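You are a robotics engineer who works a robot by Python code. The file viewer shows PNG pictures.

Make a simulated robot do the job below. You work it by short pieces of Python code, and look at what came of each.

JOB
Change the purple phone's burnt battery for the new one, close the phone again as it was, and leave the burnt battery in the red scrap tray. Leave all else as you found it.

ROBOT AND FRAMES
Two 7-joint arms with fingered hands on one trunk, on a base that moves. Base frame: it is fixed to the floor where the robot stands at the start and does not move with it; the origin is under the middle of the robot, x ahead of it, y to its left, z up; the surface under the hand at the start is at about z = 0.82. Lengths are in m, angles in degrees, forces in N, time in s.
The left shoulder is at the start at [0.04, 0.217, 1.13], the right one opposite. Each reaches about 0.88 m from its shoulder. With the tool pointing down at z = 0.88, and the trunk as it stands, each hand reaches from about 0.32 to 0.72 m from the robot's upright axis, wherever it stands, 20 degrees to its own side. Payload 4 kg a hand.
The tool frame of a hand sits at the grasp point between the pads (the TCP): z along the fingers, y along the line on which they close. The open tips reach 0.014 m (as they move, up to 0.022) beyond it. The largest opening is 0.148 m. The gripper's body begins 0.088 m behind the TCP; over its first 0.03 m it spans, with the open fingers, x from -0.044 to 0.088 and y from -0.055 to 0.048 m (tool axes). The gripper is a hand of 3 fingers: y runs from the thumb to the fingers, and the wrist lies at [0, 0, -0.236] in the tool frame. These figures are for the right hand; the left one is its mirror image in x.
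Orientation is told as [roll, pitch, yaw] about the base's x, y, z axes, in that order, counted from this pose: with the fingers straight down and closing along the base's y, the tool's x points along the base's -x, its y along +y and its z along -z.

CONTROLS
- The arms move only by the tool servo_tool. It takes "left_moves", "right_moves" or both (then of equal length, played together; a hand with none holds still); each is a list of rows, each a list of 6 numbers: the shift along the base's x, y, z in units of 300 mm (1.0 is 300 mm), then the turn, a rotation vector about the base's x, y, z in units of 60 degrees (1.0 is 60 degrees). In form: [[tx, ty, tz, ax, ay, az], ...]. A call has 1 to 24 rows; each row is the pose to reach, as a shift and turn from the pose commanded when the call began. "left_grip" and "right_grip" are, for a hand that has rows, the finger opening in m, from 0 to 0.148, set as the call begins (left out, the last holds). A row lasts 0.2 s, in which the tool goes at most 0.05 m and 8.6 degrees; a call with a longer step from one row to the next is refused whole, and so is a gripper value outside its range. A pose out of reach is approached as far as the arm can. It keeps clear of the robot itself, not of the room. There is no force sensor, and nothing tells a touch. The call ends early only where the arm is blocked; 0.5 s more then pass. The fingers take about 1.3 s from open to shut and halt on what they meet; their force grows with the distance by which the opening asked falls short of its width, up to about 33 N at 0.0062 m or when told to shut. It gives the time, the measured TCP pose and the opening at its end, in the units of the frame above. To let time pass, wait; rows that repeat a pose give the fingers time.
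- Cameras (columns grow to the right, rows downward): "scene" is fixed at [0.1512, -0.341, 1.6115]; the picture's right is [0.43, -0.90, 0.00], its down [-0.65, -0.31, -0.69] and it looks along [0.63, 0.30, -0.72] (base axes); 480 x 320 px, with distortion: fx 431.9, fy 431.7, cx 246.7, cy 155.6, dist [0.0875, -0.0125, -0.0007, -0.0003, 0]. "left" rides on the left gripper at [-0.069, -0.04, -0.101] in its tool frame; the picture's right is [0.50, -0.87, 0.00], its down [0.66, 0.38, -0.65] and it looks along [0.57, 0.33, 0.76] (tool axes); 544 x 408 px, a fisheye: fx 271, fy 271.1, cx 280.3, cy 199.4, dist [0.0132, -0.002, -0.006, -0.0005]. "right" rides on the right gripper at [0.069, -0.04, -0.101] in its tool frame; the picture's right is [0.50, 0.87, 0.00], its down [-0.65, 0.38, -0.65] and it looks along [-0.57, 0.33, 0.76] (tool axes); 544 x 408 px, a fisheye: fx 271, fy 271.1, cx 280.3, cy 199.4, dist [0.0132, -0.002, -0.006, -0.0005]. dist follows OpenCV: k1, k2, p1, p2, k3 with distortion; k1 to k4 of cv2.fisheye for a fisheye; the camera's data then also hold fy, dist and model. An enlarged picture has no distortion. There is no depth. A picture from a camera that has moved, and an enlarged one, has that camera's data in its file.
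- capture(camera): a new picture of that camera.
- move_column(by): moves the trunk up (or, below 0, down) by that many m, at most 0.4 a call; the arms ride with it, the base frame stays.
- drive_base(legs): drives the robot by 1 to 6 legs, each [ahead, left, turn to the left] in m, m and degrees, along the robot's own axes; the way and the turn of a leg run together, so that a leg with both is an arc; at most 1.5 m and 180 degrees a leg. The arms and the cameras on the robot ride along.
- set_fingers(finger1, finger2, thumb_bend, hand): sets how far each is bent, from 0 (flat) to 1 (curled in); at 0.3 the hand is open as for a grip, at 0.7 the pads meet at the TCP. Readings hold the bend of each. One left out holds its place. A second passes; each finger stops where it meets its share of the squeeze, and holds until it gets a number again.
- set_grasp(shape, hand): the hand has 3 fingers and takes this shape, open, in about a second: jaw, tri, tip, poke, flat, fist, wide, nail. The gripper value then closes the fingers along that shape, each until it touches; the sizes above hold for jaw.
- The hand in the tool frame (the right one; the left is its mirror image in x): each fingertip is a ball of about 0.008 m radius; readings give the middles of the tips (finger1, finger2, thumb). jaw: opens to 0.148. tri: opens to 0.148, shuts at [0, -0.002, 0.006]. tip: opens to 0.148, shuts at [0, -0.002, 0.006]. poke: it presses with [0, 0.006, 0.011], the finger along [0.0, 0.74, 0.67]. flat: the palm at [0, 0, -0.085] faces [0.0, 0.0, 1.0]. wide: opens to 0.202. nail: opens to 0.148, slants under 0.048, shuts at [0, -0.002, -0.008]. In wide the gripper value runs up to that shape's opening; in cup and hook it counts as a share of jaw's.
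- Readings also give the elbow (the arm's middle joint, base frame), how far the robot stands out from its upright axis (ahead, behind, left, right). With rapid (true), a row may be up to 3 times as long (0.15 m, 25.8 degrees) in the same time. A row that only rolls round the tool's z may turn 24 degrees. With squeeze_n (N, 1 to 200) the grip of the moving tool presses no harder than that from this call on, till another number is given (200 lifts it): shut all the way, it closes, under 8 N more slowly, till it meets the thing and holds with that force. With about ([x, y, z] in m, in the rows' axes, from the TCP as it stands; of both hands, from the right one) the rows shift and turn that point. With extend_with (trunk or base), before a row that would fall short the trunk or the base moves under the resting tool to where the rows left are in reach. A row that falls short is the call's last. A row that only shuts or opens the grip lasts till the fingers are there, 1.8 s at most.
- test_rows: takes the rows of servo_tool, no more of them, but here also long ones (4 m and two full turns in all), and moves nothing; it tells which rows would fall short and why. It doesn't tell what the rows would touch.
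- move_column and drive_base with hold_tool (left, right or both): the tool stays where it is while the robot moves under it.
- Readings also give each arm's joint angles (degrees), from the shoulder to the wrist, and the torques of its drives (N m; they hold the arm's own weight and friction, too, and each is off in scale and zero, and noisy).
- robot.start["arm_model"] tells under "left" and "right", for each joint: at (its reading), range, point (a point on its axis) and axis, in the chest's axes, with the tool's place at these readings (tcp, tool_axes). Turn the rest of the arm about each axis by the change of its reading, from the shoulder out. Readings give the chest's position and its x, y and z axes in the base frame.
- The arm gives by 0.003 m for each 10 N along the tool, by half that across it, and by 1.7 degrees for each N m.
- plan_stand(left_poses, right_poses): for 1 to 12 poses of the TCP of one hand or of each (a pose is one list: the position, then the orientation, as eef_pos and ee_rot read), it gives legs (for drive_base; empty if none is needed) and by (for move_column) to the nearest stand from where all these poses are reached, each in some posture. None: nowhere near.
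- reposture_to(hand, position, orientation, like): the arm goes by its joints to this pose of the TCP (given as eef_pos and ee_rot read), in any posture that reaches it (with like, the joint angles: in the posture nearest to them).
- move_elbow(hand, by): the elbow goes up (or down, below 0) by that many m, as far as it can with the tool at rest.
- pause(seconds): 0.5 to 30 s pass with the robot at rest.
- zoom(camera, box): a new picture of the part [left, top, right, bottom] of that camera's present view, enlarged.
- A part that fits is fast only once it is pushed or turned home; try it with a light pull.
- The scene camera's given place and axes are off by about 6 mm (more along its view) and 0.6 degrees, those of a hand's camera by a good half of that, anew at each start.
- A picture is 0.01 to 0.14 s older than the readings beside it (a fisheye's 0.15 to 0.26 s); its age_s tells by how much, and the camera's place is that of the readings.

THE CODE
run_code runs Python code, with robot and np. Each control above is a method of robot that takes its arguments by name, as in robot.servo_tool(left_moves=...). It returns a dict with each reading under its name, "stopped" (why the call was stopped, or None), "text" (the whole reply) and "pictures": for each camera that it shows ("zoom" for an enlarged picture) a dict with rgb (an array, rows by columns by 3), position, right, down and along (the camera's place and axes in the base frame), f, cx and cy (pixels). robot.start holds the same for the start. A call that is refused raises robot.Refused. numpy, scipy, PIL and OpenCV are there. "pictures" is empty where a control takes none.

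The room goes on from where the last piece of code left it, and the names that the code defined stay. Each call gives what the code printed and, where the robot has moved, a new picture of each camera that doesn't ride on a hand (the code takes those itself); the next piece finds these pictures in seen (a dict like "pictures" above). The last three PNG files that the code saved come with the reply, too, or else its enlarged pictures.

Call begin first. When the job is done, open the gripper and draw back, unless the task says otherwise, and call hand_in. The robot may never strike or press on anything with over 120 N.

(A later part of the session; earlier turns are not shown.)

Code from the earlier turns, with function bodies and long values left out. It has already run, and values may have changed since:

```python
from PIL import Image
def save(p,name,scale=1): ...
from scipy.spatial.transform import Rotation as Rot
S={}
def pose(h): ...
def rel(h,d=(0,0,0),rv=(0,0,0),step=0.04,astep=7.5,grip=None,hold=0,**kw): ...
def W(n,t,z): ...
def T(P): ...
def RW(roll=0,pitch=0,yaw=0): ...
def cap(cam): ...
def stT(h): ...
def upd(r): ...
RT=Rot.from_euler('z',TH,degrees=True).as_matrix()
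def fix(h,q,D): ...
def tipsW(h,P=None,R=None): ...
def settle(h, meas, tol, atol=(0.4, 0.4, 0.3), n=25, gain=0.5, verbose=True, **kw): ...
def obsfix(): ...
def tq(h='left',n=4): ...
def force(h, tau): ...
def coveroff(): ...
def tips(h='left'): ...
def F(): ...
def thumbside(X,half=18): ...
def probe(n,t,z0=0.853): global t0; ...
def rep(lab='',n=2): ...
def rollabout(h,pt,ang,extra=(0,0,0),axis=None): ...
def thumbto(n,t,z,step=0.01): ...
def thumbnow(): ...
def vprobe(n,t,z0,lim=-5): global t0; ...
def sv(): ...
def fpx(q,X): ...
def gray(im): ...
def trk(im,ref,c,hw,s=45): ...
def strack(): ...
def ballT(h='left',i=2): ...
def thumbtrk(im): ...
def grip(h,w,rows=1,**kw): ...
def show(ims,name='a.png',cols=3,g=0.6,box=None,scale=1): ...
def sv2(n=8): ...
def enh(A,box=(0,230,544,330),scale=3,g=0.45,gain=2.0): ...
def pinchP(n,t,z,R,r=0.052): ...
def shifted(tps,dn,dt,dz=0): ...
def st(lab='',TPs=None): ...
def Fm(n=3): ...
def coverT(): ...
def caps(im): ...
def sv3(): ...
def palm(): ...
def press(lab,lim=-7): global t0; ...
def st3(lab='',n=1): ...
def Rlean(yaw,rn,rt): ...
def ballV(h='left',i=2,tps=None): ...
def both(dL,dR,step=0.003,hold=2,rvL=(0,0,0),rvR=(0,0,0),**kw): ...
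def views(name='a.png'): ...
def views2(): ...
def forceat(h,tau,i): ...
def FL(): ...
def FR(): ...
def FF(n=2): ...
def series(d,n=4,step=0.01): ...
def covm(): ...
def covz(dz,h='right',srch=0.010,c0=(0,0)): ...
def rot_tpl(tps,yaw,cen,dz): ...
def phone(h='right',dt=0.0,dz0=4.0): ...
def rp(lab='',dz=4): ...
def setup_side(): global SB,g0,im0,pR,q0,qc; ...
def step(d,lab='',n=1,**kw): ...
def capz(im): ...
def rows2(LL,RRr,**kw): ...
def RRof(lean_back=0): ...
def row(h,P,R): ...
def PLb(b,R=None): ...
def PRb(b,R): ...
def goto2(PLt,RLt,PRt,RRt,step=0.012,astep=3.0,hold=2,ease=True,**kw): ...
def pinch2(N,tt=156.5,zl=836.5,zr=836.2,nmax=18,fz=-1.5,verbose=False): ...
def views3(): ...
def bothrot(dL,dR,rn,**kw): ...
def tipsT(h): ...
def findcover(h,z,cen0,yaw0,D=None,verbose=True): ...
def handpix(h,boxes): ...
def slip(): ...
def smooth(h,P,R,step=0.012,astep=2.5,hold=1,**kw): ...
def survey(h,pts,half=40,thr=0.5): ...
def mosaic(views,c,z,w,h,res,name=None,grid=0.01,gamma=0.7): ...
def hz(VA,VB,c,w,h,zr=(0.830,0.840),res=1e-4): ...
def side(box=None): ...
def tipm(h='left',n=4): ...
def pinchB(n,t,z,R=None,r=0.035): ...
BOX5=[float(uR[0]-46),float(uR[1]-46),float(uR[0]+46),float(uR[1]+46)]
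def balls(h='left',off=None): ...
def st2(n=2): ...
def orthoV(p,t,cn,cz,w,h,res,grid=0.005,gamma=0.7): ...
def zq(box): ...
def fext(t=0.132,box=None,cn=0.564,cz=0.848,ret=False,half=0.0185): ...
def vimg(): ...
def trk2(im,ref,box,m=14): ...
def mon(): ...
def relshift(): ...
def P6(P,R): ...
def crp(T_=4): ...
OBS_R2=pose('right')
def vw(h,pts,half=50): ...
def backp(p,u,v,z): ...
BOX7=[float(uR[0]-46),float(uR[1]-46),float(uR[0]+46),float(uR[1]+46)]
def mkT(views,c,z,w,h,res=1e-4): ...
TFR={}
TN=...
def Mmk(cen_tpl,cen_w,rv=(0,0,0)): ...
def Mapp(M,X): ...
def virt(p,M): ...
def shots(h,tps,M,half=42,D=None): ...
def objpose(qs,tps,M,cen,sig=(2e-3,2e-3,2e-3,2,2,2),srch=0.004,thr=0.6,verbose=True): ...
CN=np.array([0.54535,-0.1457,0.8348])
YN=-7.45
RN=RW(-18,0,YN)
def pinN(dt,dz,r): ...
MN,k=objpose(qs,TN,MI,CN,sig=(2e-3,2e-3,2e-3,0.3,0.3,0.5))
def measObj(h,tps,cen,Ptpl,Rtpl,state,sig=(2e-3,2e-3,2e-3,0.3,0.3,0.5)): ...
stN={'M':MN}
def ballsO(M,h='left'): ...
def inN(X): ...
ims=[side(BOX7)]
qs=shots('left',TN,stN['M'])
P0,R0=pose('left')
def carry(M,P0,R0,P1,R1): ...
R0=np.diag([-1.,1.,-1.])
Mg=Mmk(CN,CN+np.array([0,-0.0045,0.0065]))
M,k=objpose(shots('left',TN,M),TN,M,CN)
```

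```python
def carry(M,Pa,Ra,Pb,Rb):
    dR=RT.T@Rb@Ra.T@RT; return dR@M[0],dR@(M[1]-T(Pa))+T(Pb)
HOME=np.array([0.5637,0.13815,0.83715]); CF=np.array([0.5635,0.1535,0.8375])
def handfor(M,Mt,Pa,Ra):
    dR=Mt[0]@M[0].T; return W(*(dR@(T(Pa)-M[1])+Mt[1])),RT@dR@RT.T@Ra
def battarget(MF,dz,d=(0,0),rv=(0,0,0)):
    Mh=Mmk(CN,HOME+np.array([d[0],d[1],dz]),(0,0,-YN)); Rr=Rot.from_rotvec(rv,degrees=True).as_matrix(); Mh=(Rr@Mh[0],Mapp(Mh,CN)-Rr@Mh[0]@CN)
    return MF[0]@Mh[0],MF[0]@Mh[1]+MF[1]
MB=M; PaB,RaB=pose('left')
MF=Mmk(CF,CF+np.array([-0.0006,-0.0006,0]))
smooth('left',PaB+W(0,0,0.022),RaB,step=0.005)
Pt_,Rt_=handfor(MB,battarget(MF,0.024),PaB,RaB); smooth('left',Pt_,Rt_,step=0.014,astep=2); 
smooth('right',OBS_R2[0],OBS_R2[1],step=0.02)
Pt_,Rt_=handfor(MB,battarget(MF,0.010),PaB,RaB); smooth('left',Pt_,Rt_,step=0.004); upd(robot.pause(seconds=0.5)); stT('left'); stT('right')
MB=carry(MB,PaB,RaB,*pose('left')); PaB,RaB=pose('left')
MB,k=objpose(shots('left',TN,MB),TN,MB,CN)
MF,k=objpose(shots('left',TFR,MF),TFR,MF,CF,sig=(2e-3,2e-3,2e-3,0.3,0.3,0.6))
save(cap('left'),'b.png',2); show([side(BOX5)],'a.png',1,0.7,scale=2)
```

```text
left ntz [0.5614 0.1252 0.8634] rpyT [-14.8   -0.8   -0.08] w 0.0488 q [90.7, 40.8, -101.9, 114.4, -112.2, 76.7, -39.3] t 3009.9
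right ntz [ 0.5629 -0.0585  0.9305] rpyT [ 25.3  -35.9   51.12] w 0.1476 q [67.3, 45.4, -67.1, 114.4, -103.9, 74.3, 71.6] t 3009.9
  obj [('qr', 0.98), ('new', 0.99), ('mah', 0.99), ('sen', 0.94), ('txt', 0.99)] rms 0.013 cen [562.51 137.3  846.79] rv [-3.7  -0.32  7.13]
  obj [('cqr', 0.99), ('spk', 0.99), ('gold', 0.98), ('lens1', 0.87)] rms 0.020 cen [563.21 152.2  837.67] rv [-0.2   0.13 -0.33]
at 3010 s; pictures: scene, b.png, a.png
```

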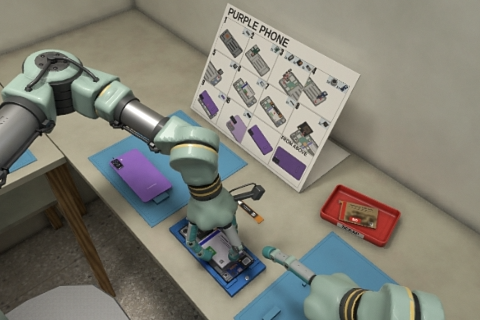

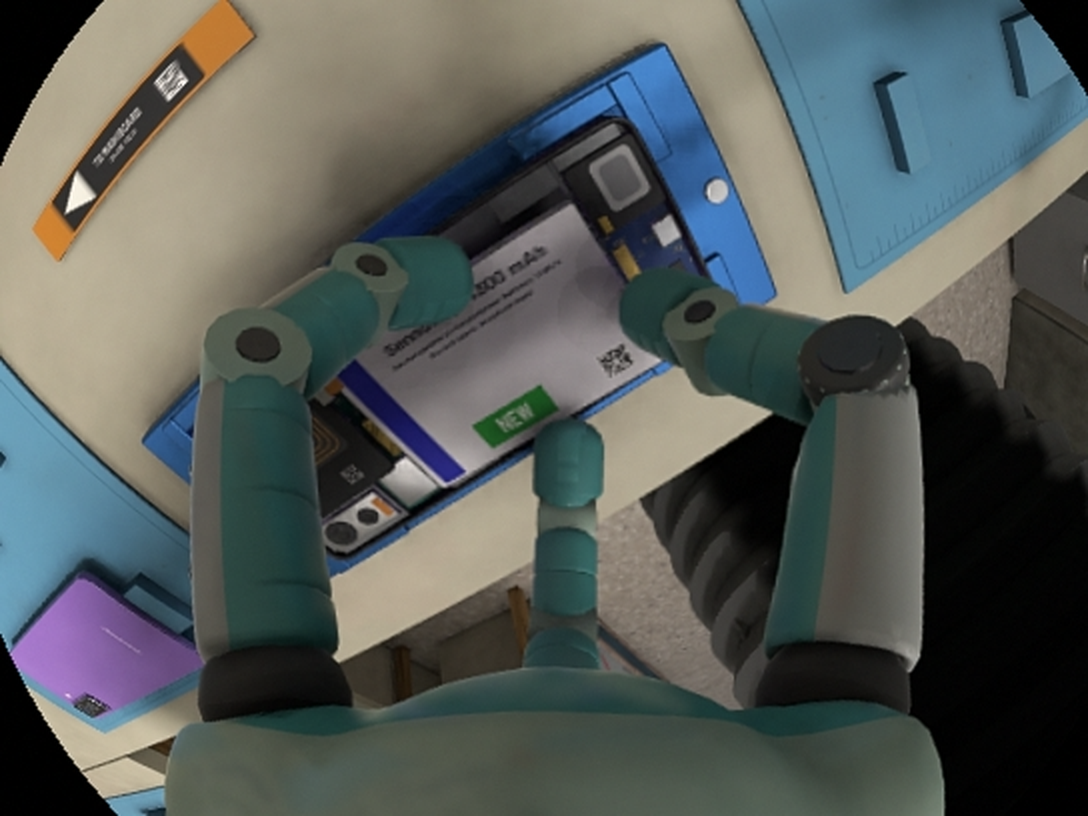

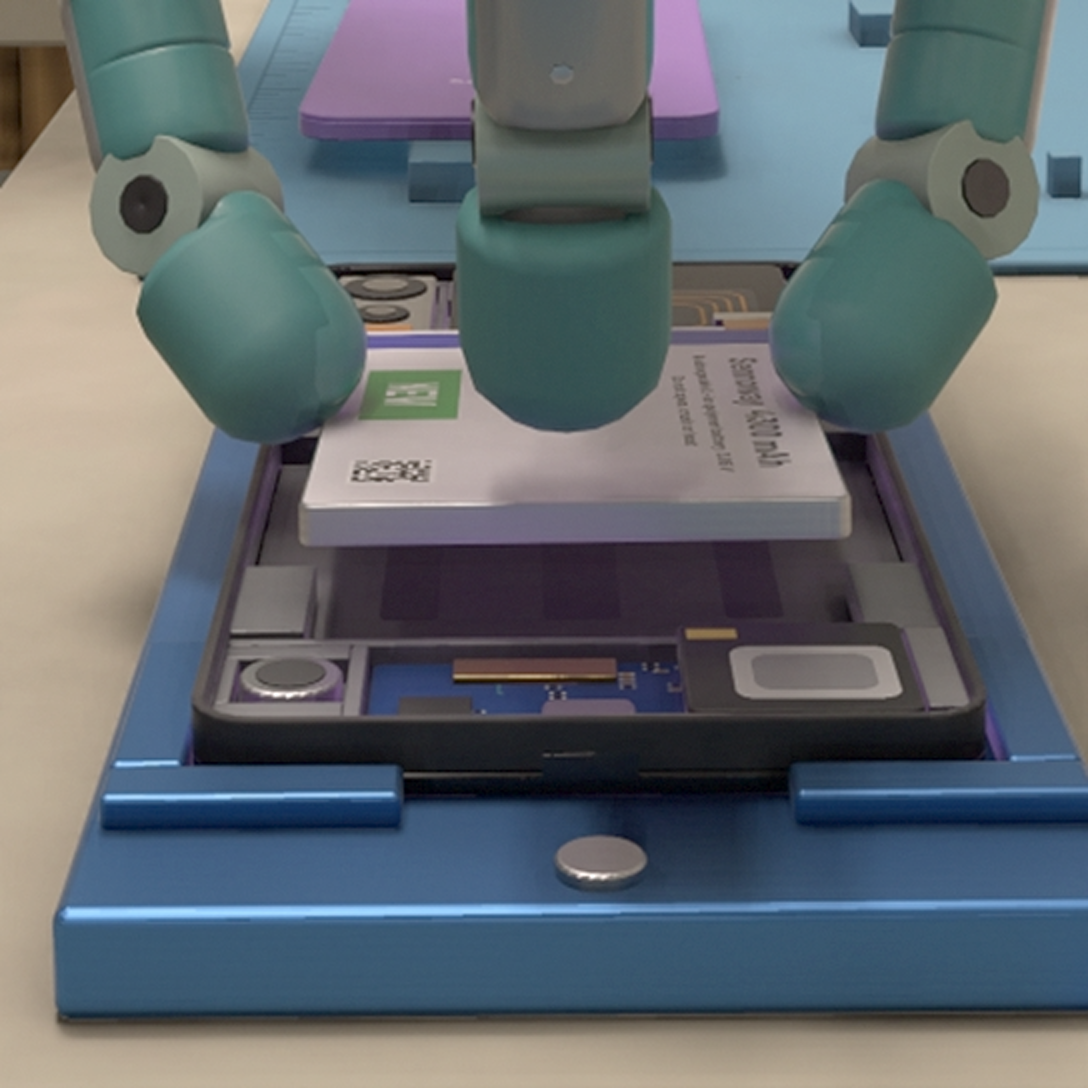

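```python
TFR2={k:TFR[k] for k in ('cqr','spk','gold','lens1','chip')}
stB={}
def measIns(verbose=False):
    global MB,MF,PaB,RaB
    Mg=carry(MB,PaB,RaB,*pose('left')); PaB,RaB=pose('left')
    MB,k1=objpose(shots('left',TN,Mg),TN,Mg,CN,verbose=verbose,srch=0.003)
    Mn,k2=objpose(shots('left',TFR2,MF),TFR2,MF,CF,sig=(2e-3,2e-3,2e-3,0.2,0.2,0.6),verbose=verbose,srch=0.003); MF=Mn
    c=MF[0].T@(Mapp(MB,CN)-MF[1])-HOME
    rv=Rot.from_matrix(MF[0].T@MB[0]@Rot.from_rotvec([0,0,YN],degrees=True).as_matrix()).as_rotvec(degrees=True)
    return c*1000,rv,(k1,k2)
def servoIns(dz,tol=(0.25,0.3,0.5),yawtol=0.3,n=25,d=(0,0)):
    for i in range(n):
        c,rv,k=measIns(); e=np.array([d[0],d[1],dz])-c
        ok=np.all(np.abs(e)<=tol) and abs(rv[2])<=yawtol and abs(rv[1])<0.8
        print(i,c.round(2),rv.round(2),k,'OK' if ok else '')
        if ok or i==n-1: return ok
        g=np.where(np.abs(e)>2,(np.abs(e)-1)/np.maximum(np.abs(e),1e-9),0.5)
        rel('left',RT@(e*g/1000),RT@np.array([0,-0.4*rv[1],-0.4*rv[2]]),step=0.002,hold=2); upd(robot.pause(seconds=0.5))
servoIns(7.3)
show([side(BOX5)],'a.png',1,0.7,scale=2)
```

```text
0 [-0.84  0.43  9.38] [-3.39 -0.68  0.  ] (5, 4) 
1 [-1.47  0.25  8.7 ] [-3.26 -0.18  0.03] (5, 4) 
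2 [-0.48  0.05  8.07] [-3.15 -0.24  0.02] (5, 4) 
3 [-0.46  0.02  8.12] [-3.25 -0.23 -0.  ] (5, 4) 
4 [-0.06 -0.75  7.64] [-3.13 -0.44 -0.03] (5, 4) 
5 [-0.05  0.5   6.82] [-3.55 -0.13 -0.06] (5, 4) 
6 [-0.23  0.33  7.49] [-3.56 -0.03 -0.02] (5, 4) 
7 [-0.22  0.37  7.44] [-3.53  0.1  -0.01] (5, 4) 
8 [ 0.25 -0.45  7.06] [-3.7   0.08  0.02] (5, 4) 
9 [ 0.2  -0.45  7.  ] [-3.58  0.02 -0.02] (5, 4) 
10 [ 0.19 -0.44  6.95] [-3.57  0.   -0.04] (5, 4) 
11 [0.67 0.13 7.64] [-3.65  0.07 -0.01] (5, 4) 
12 [-0.48  0.68  7.05] [-3.45  0.   -0.06] (5, 4) 
13 [-0.1  -0.67  7.01] [-3.61 -0.13 -0.06] (5, 4) 
14 [ 0.28 -0.06  7.63] [-3.71 -0.1  -0.06] (5, 4) 
15 [ 0.24 -0.09  7.58] [-3.73 -0.03 -0.03] (5, 4) OK
at 3028 s; pictures: scene, a.png
```

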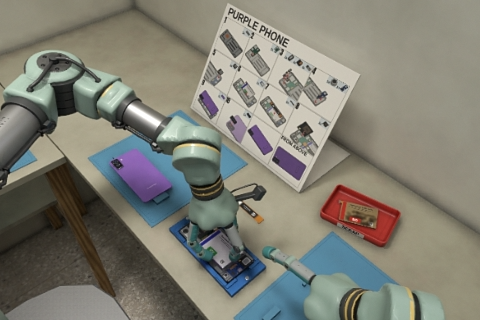

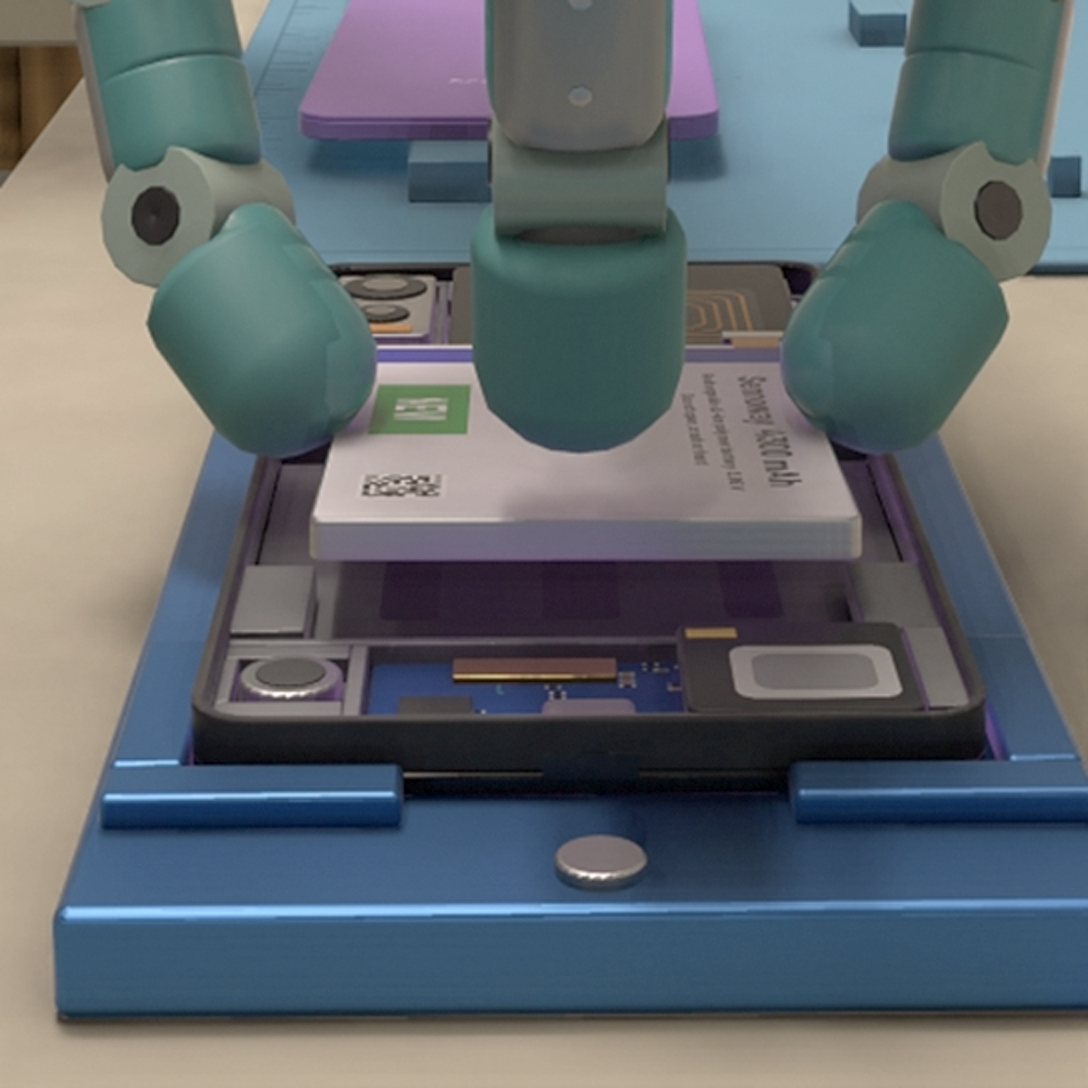

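```python
t0=tq('left',3).mean(0); ims=[]
for i in range(4):
    upd(robot.move_column(by=-0.0015)); upd(robot.pause(seconds=0.5)); c,rv,k=measIns(); f=Fm(2); print(c.round(2),rv.round(2),k,f.round(1),S['chest position']); ims.append(side(BOX5))
    if f[2]<-2: break
show(ims,'a.png',2,0.7)
```

```text
[-0.1  -0.24  6.15] [-3.82 -0.05 -0.07] (5, 4) [-0.   0.   0.1] [0.1128, -0.0404, 1.1485]
[-0.06  0.05  4.66] [-3.87 -0.2  -0.09] (5, 4) [ 0.1 -0.2 -0.1] [0.112, -0.0415, 1.1464]
[-0.38 -0.16  3.19] [-3.77 -0.09 -0.04] (5, 4) [-0.1 -0.1  0. ] [0.1126, -0.0414, 1.1451]
[-0.56 -0.27  1.61] [-2.58 -0.08 -0.16] (5, 4) [-0.  -0.1 -0. ] [0.1126, -0.0414, 1.1451]
at 3039 s; pictures: scene, a.png
```

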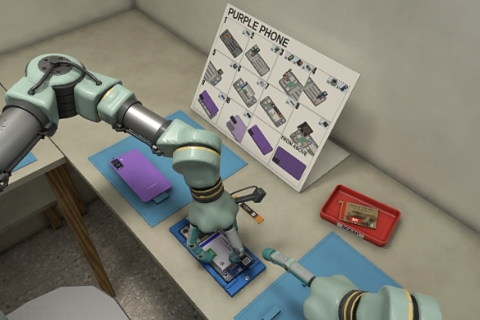

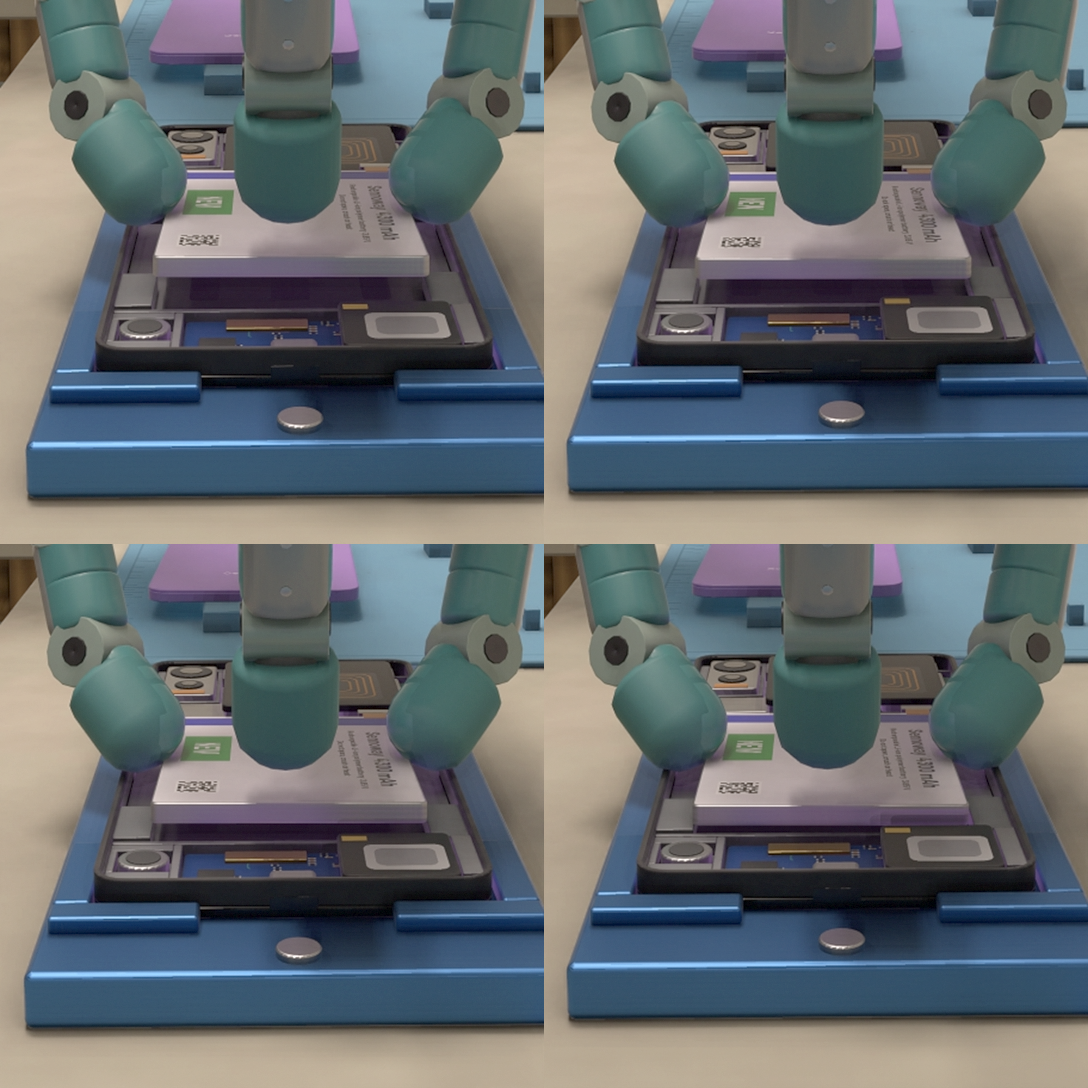

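```python
ims=[]
for i in range(4):
    upd(robot.move_column(by=-0.0008)); upd(robot.pause(seconds=0.5)); c,rv,k=measIns(); f=Fm(2); print(c.round(2),rv.round(2),k,f.round(1)); ims.append(side(BOX5))
    if f[2]<-2 or c[2]<0.1: break
show(ims,'a.png',2,0.7)
```

```text
[-0.44  0.09  0.91] [-1.54 -0.03 -0.02] (5, 4) [-0.2 -0.7 -1.1]
[-0.41 -0.17  0.61] [-1.14 -0.13  0.05] (5, 4) [0.  0.1 0.4]
[-0.43  0.09 -0.49] [ 0.45 -0.13  0.03] (5, 4) [-0.3 -0.5 -1.6]
at 3045 s; pictures: scene, a.png
```

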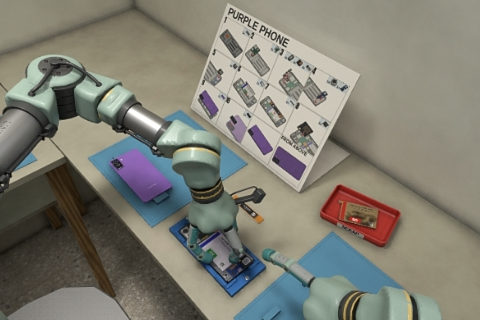

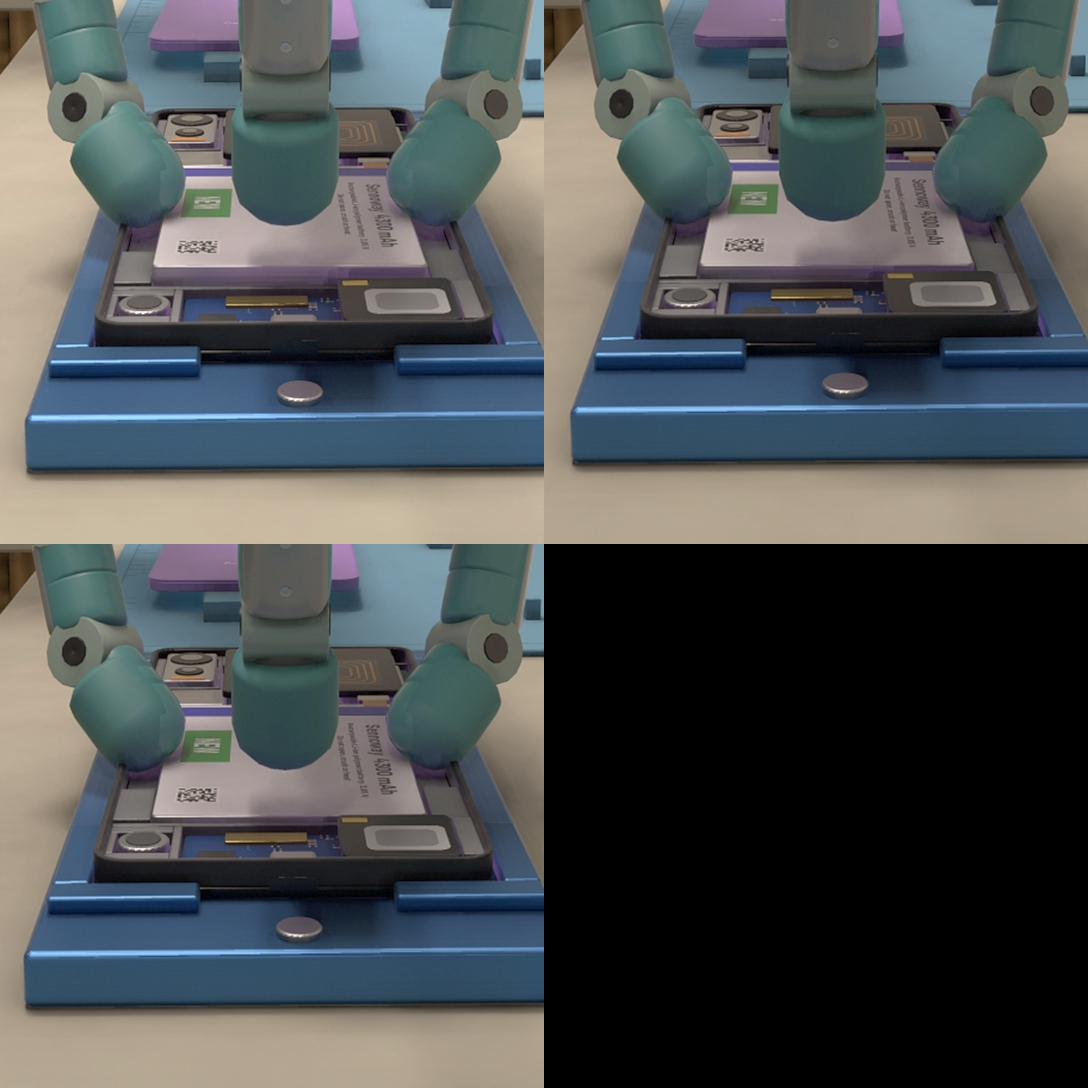

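```python
def batrel(verbose=False):
    global MB,MF
    Mn,k2=objpose(shots('left',TFR,MF),TFR,MF,CF,sig=(2e-3,2e-3,2e-3,0.2,0.2,0.6),verbose=verbose,srch=0.003); MF=Mn
    Mg=battarget(MF,0); MB,k1=objpose(shots('left',TN,Mg),TN,Mg,CN,verbose=verbose,srch=0.003)
    c=MF[0].T@(Mapp(MB,CN)-MF[1])-HOME
    rv=Rot.from_matrix(MF[0].T@MB[0]@Rot.from_rotvec([0,0,YN],degrees=True).as_matrix()).as_rotvec(degrees=True)
    print('bat',(c*1000).round(2),rv.round(2),(k1,k2)); return c*1000,rv
grip('left',0.062,rows=3); st2(2); batrel()
upd(robot.move_column(by=0.002)); st2(1); batrel()
upd(robot.move_column(by=0.008)); st2(1); batrel()
show([side(BOX5)],'a.png',1,0.7,scale=2)
```

```text
f1 [594.9 140.9 844.7] f2 [528.7 142.4 846. ] th [561.3  84.3 859.5] w 61.1 F [-1.4  0.5 -4.7]
bat [-0.43  0.5  -0.38] [ 0.22 -0.08  0.13] (5, 5)
f1 [599.1 140.5 846.1] f2 [527.7 141.3 845.2] th [562.6  83.2 860.4] w 63.3 F [-0.8  0.1 -5. ]
bat [-0.39  0.51 -0.36] [ 0.15 -0.1   0.13] (5, 5)
f1 [595.7 141.5 851.7] f2 [528.2 142.  851.8] th [561.3  83.9 866.6] w 61.6 F [-0.1 -0.3 -0.2]
bat [-0.36  0.5  -0.29] [0.03 0.1  0.18] (5, 5)
at 3051 s; pictures: scene, a.png
```

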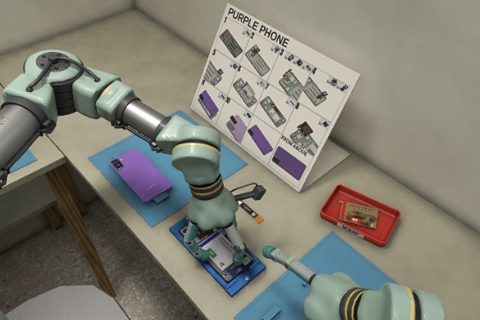

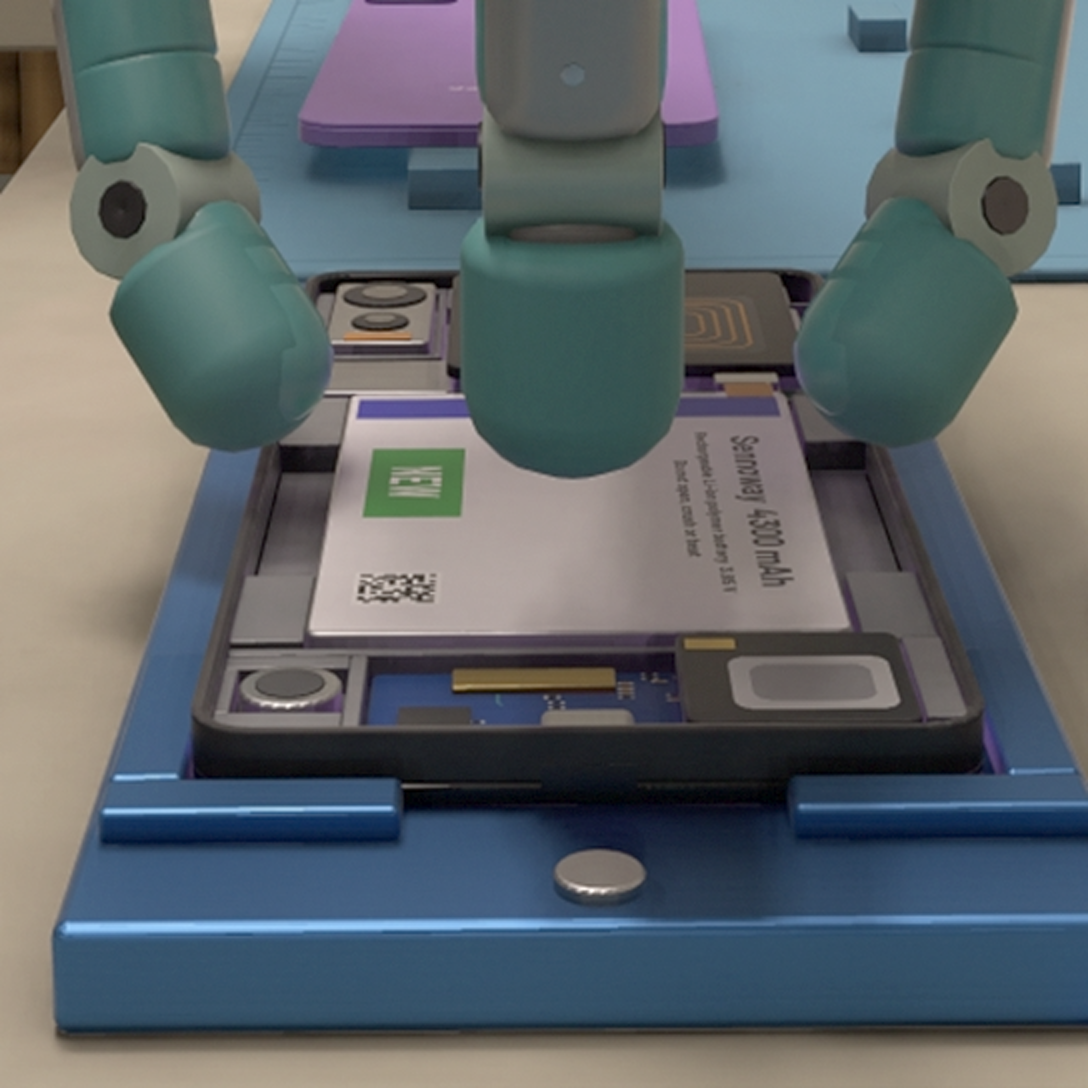

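```python
rel('left',W(0,0,0.015),step=0.005,hold=1)
upd(robot.set_grasp(shape='nail',hand='left')); grip('left',0.034,rows=3,squeeze_n=200)
Rz=RW(0,0,0)
smooth('left',W(0.5632,0.138,0.855),Rz,step=0.006,astep=3); smooth('left',W(0.5632,0.138,0.841),Rz,step=0.004); upd(robot.pause(seconds=0.5))
t0=tq('left',3).mean(0); st2(1); batrel(True)
for i in range(12):
    upd(robot.move_column(by=-0.001)); b,f=st2(2)
    if f[2]<-1: c,rv=batrel()
    if f[2]<-12: break
show([side(BOX5)],'a.png',1,0.7,scale=2); save(cap('left'),'b.png',2)
```

```text
f1 [586.9 149.6 849.3] f2 [544.8 150.7 849.3] th [566.8 112.7 848.8] w 33.5 F [ 0.2 -0.3 -0.6]
  obj [('cqr', 0.98), ('coil', 0.99), ('spk', 0.97), ('gold', 0.92), ('lens1', 0.77), ('dot', 0.99)] rms 0.021 cen [563.85 153.19 837.06] rv [-0.18  0.05 -0.3 ]
  obj [('new', 0.79), ('mah', 0.99), ('txt', 0.99)] rms 0.001 cen [563.65 138.34 836.51] rv [-0.15  0.13  7.34]
bat [-0.33  0.51 -0.24] [0.02 0.07 0.19] (3, 6)
f1 [585.3 148.9 848.2] f2 [543.2 150.  848.2] th [565.2 111.9 847.7] w 33.5 F [-0.1 -0.2 -0. ]
f1 [585.7 148.  846.4] f2 [543.5 149.1 846.4] th [565.5 111.  845.9] w 33.5 F [0.1 0.  0.4]
f1 [585.7 147.3 846.6] f2 [543.6 148.4 846.6] th [565.6 110.4 846.1] w 33.5 F [-0.  -0.3  0.4]
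f1 [586.2 148.6 845. ] f2 [544.1 149.7 845. ] th [566.1 111.6 844.5] w 33.9 F [ 0.   0.1 -0.3]
f1 [586.2 148.7 845. ] f2 [544.1 149.8 845. ] th [566.1 111.7 844.5] w 34.1 F [-0.1 -0.   0.2]
f1 [586.5 149.  844.3] f2 [543.9 148.9 844.4] th [566.  111.2 844.7] w 33.8 F [-0.3 -0.4 -3.7]
bat [-0.14  0.16 -0.35] [0.3  0.07 0.19] (3, 6)
f1 [587.2 149.3 844.7] f2 [543.4 148.3 844.8] th [565.6 111.5 844.3] w 34.5 F [-0.5  0.3 -4.3]
bat [-0.1   0.13 -0.23] [0.26 0.05 0.17] (3, 6)
f1 [587.7 148.7 844.5] f2 [543.  149.6 844.6] th [565.  110.9 844.9] w 34.2 F [ 0.6  0.1 -7.7]
bat [-0.1   0.14 -0.28] [0.22 0.07 0.19] (3, 6)
f1 [587.2 149.2 845.1] f2 [543.2 149.3 844.6] th [565.3 110.9 844.5] w 35.1 F [  2.   -0.7 -11.5]
bat [-0.07  0.14 -0.23] [0.27 0.1  0.21] (3, 6)
f1 [585.4 149.6 844.6] f2 [541.8 149.8 843.5] th [563.6 112.4 844.3] w 34.0 F [  0.7  -0.6 -13. ]
bat [-0.04  0.15 -0.28] [ 0.21 -0.04  0.16] (3, 6)
at 3078 s; pictures: scene, a.png, b.png
```

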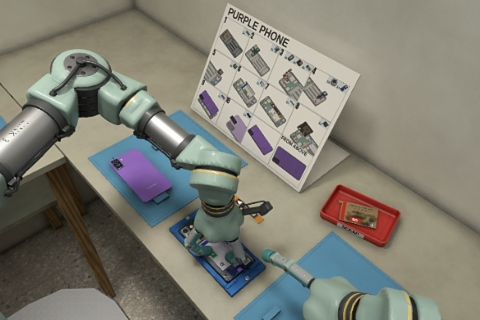

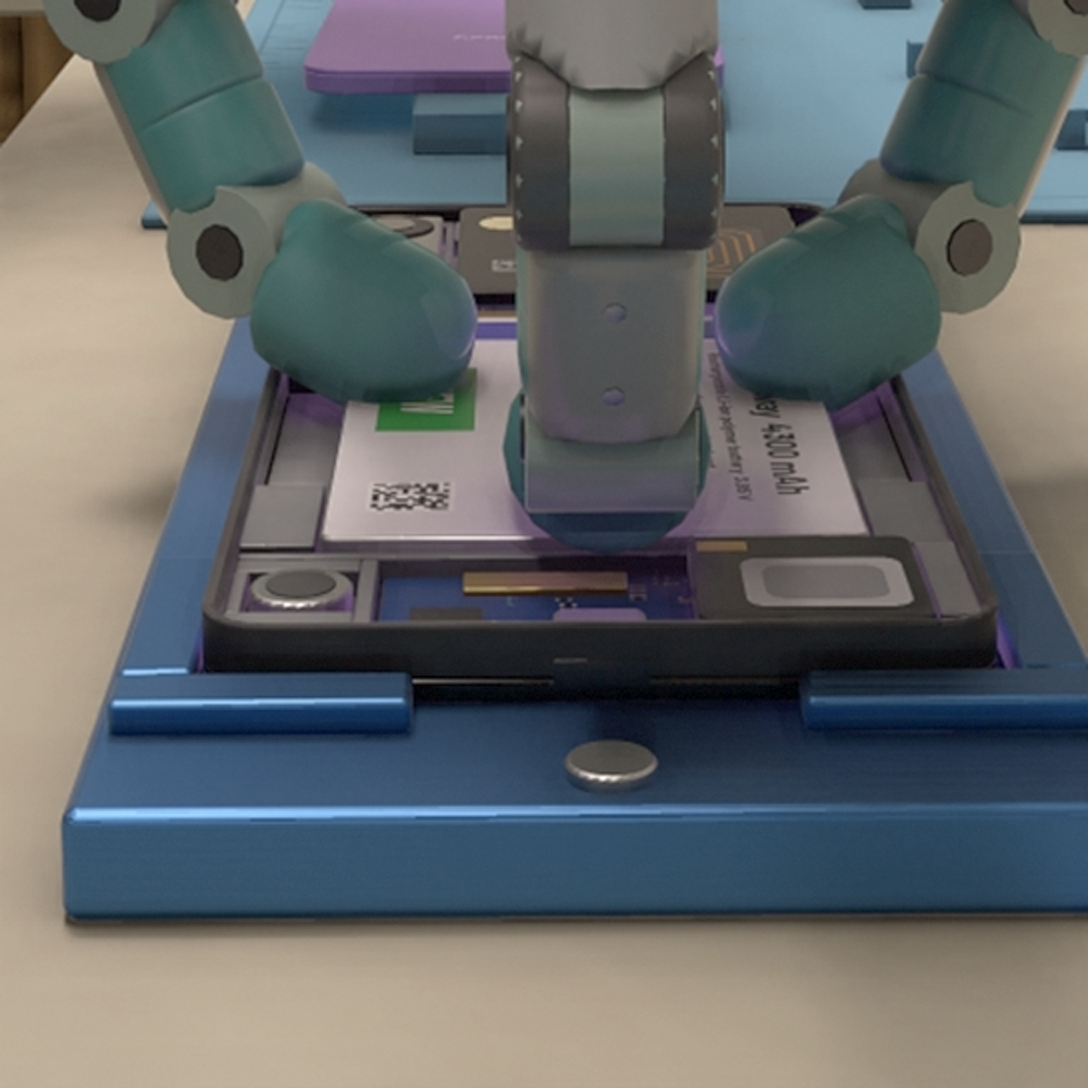

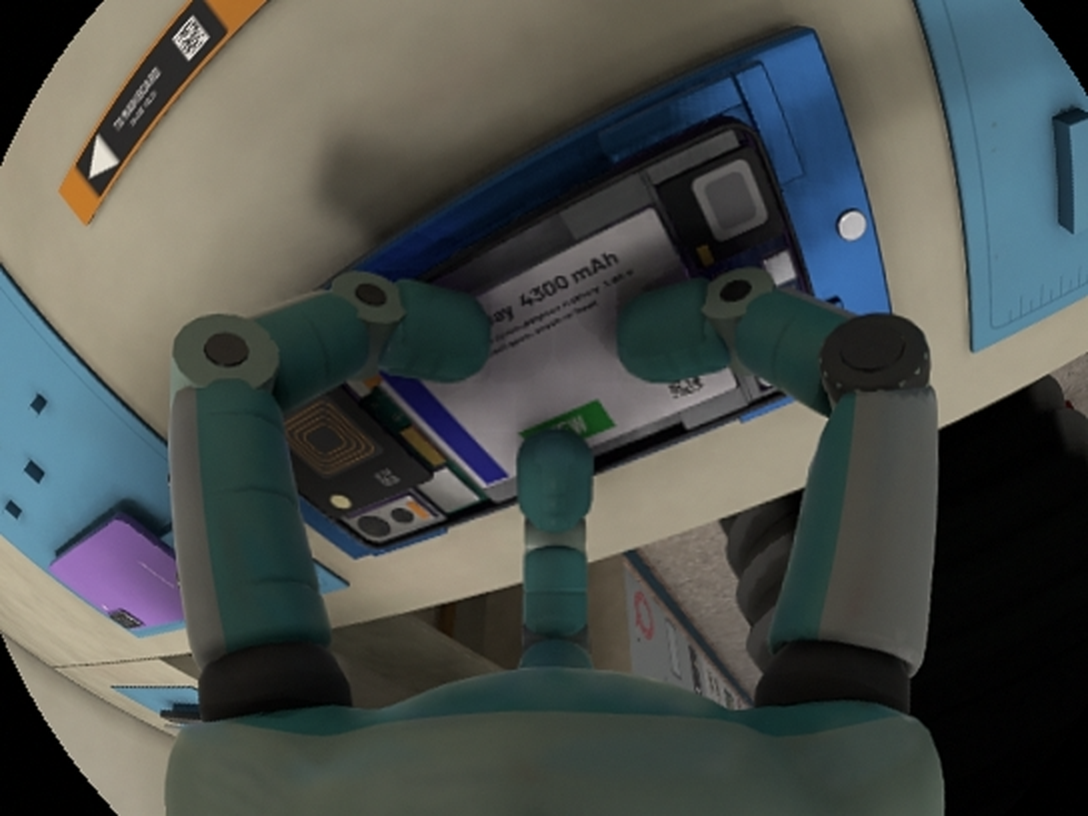

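```python
upd(robot.move_column(by=0.006)); st2(1); batrel()
upd(robot.move_column(by=0.012)); st2(1); batrel(True)
rel('left',W(0,0,0.015),step=0.005,hold=1)
upd(robot.set_grasp(shape='jaw',hand='left')); grip('left',0.059,rows=3,squeeze_n=200)
RB=RW(-18,0,0)
smooth('left',pinchB(0.5635,0.139,0.858,r=0.037),RB,step=0.005,astep=3); upd(robot.pause(seconds=0.5)); batrel(True)
stF={'M':MF}
ok,M=settle('left',measObj('left',TFR,CF,pinchB(0.5642,0.139,0.8495,r=0.037),RB,stF),np.array([0.0004,0.0015,0.001]),n=12); MF=M
DR=np.zeros(6); print(np.round(fext(t=0.139),1)); print((ballsO(MF)*1000).round(1))
Image.fromarray(orthoV(fix('right',zq(BOX5),DR),0.139,0.564,0.843,0.09,0.04,8e-5)).save('a.png')
```

```text
f1 [585.4 150.3 845.2] f2 [542.2 149.  845.7] th [563.7 112.6 845.7] w 33.9 F [-0.4  0.4 -0.9]
bat [-0.06  0.14 -0.24] [0.25 0.09 0.19] (3, 6)
f1 [587.2 148.9 857.1] f2 [543.2 149.2 857.6] th [565.4 111.9 857.1] w 33.8 F [-0.1  0.1 -0.3]
  obj [('cqr', 0.98), ('coil', 0.98), ('spk', 0.98), ('gold', 0.94), ('lens1', 0.78), ('dot', 0.99)] rms 0.015 cen [563.06 153.05 837.76] rv [-0.1   0.09 -0.24]
  obj [('new', 0.99), ('mah', 0.99), ('txt', 0.99)] rms 0.000 cen [563.21 137.81 837.27] rv [-0.02  0.09  7.38]
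bat [ 0.02  0.12 -0.17] [ 0.08 -0.    0.17] (3, 6)
  obj [('cqr', 0.99), ('spk', 0.99), ('gold', 0.97), ('motor', 0.89), ('chip', 0.77), ('lens1', 0.85)] rms 0.015 cen [563.94 151.73 837.56] rv [-0.1  -0.01 -0.31]
  obj [('qr', 0.99), ('new', 0.99), ('mah', 0.99), ('sen', 0.72), ('txt', 0.98)] rms 0.013 cen [564.06 136.49 837.08] rv [-0.06 -0.03  7.27]
bat [ 0.01  0.11 -0.15] [ 0.04 -0.03  0.13] (5, 6)
0 err [ 1.58 -0.4  -7.72] [-0.04  0.3  -0.39] 
11 err [ 1.54 -1.15 -0.85] [0.16 0.07 0.4 ] 
[545.4 587.5 838.2 851.3]
[[594.4 140.8 850.1]
 [529.2 139.8 850.2]
 [563.   87.2 868.2]]
at 3102 s; pictures: scene, a.png
```

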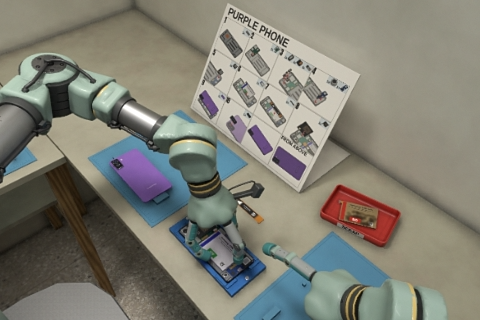

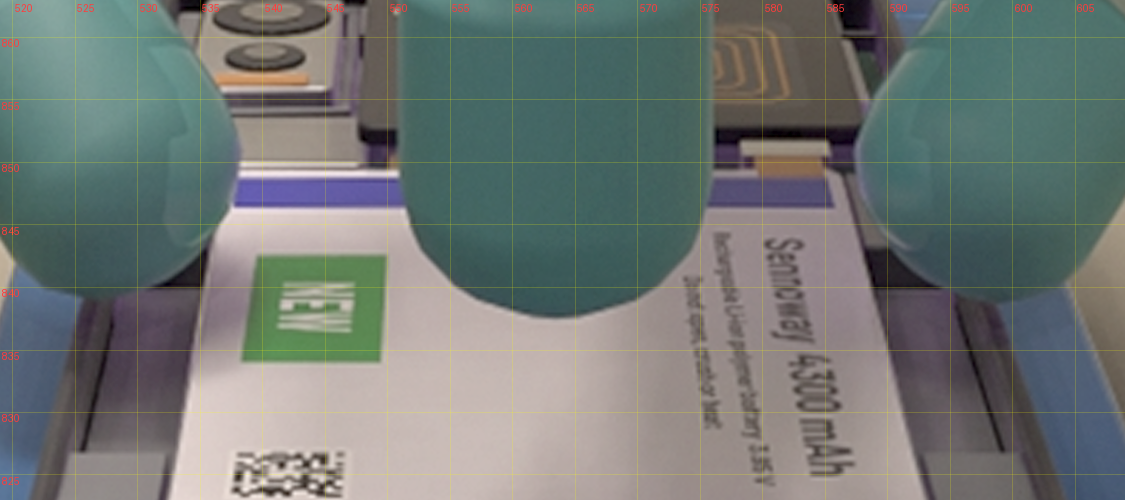

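```python
t0=tq('left',3).mean(0)
for dz in (-0.003,-0.0015,-0.001):
    upd(robot.move_column(by=dz)); b,f=st2(2)
    if f[2]<-2: break
grip('left',0.050,rows=3,squeeze_n=6); st2(2); batrel(); a=side(BOX5); zf0=Mapp(MF,CF)
ims=[a]
for i in range(2):
    upd(robot.move_column(by=0.0012)); st2(2); batrel(); print('frame',((Mapp(MF,CF)-zf0)*1000).round(2)); ims.append(side(BOX5))
show(ims,'a.png',3,0.7)
```

```text
f1 [595.8 140.4 846.9] f2 [530.6 139.6 847.2] th [564.3  87.  865.1] w 58.6 F [-0.1  0.1  0.1]
f1 [594.6 138.5 844.2] f2 [529.4 137.8 844.5] th [563.   85.1 862.4] w 58.6 F [-0.   0.3  0.6]
f1 [594.6 138.5 844.3] f2 [529.4 137.7 844.6] th [563.   85.1 862.5] w 58.6 F [-0.1  0.2  0.7]
f1 [591.3 135.3 845.3] f2 [535.  136.3 845.1] th [562.8  89.6 860.4] w 50.1 F [-0.   1.3 -2.4]
bat [ 0.01  0.1  -0.21] [ 0.05 -0.19  0.13] (5, 4)
f1 [592.8 136.1 847.2] f2 [534.  136.8 846.9] th [562.4  89.4 861.9] w 50.8 F [-0.2  0.7 -2. ]
bat [-0.02  0.1  -0.21] [ 0.1  -0.25  0.1 ] (5, 4)
frame [ 0.12  0.33 -0.46]
f1 [592.8 135.5 846.2] f2 [534.4 136.  846.7] th [563.5  88.4 861.1] w 50.7 F [0.  0.4 0.6]
bat [-0.01  0.09 -0.27] [ 0.16 -0.1   0.15] (5, 4)
frame [-0.64  0.32 -0.08]
at 3115 s; pictures: scene, a.png
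```

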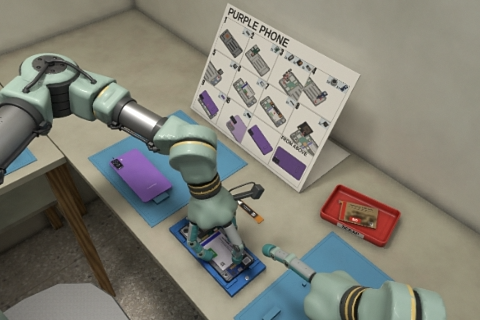

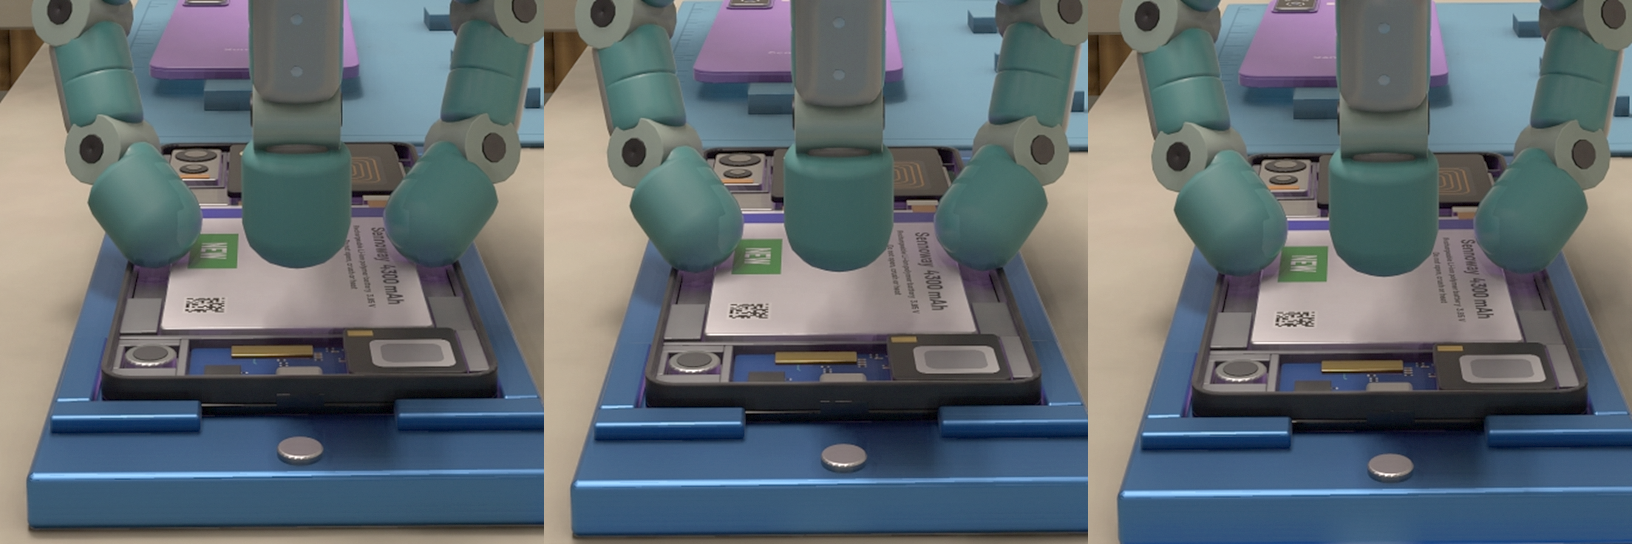

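```python
ims=[]
for i in range(2):
    upd(robot.move_column(by=0.0012)); st2(2); batrel(); print('frame',((Mapp(MF,CF)-zf0)*1000).round(2),Rot.from_matrix(MF[0]).as_rotvec(degrees=True).round(2)); ims.append(side(BOX5))
show(ims,'a.png',2,0.7,scale=1.5)
```

```text
f1 [592.8 136.9 848.2] f2 [534.4 137.3 848.8] th [563.6  89.8 863.2] w 50.7 F [-0.1  0.3  0.7]
bat [-0.01  0.1  -0.27] [ 0.08 -0.28  0.1 ] (5, 4)
frame [-1.19  0.51 -1.56] [-0.16  0.22 -0.25]
f1 [592.3 137.1 849.2] f2 [533.9 137.5 849.7] th [563.   90.  864.1] w 50.7 F [-0.   0.   0.5]
bat [ 0.01  0.1  -0.26] [ 0.03 -0.2   0.14] (5, 4)
frame [-1.12  1.09 -1.04] [-0.18  0.2  -0.15]
at 3118 s; pictures: scene, a.png
```

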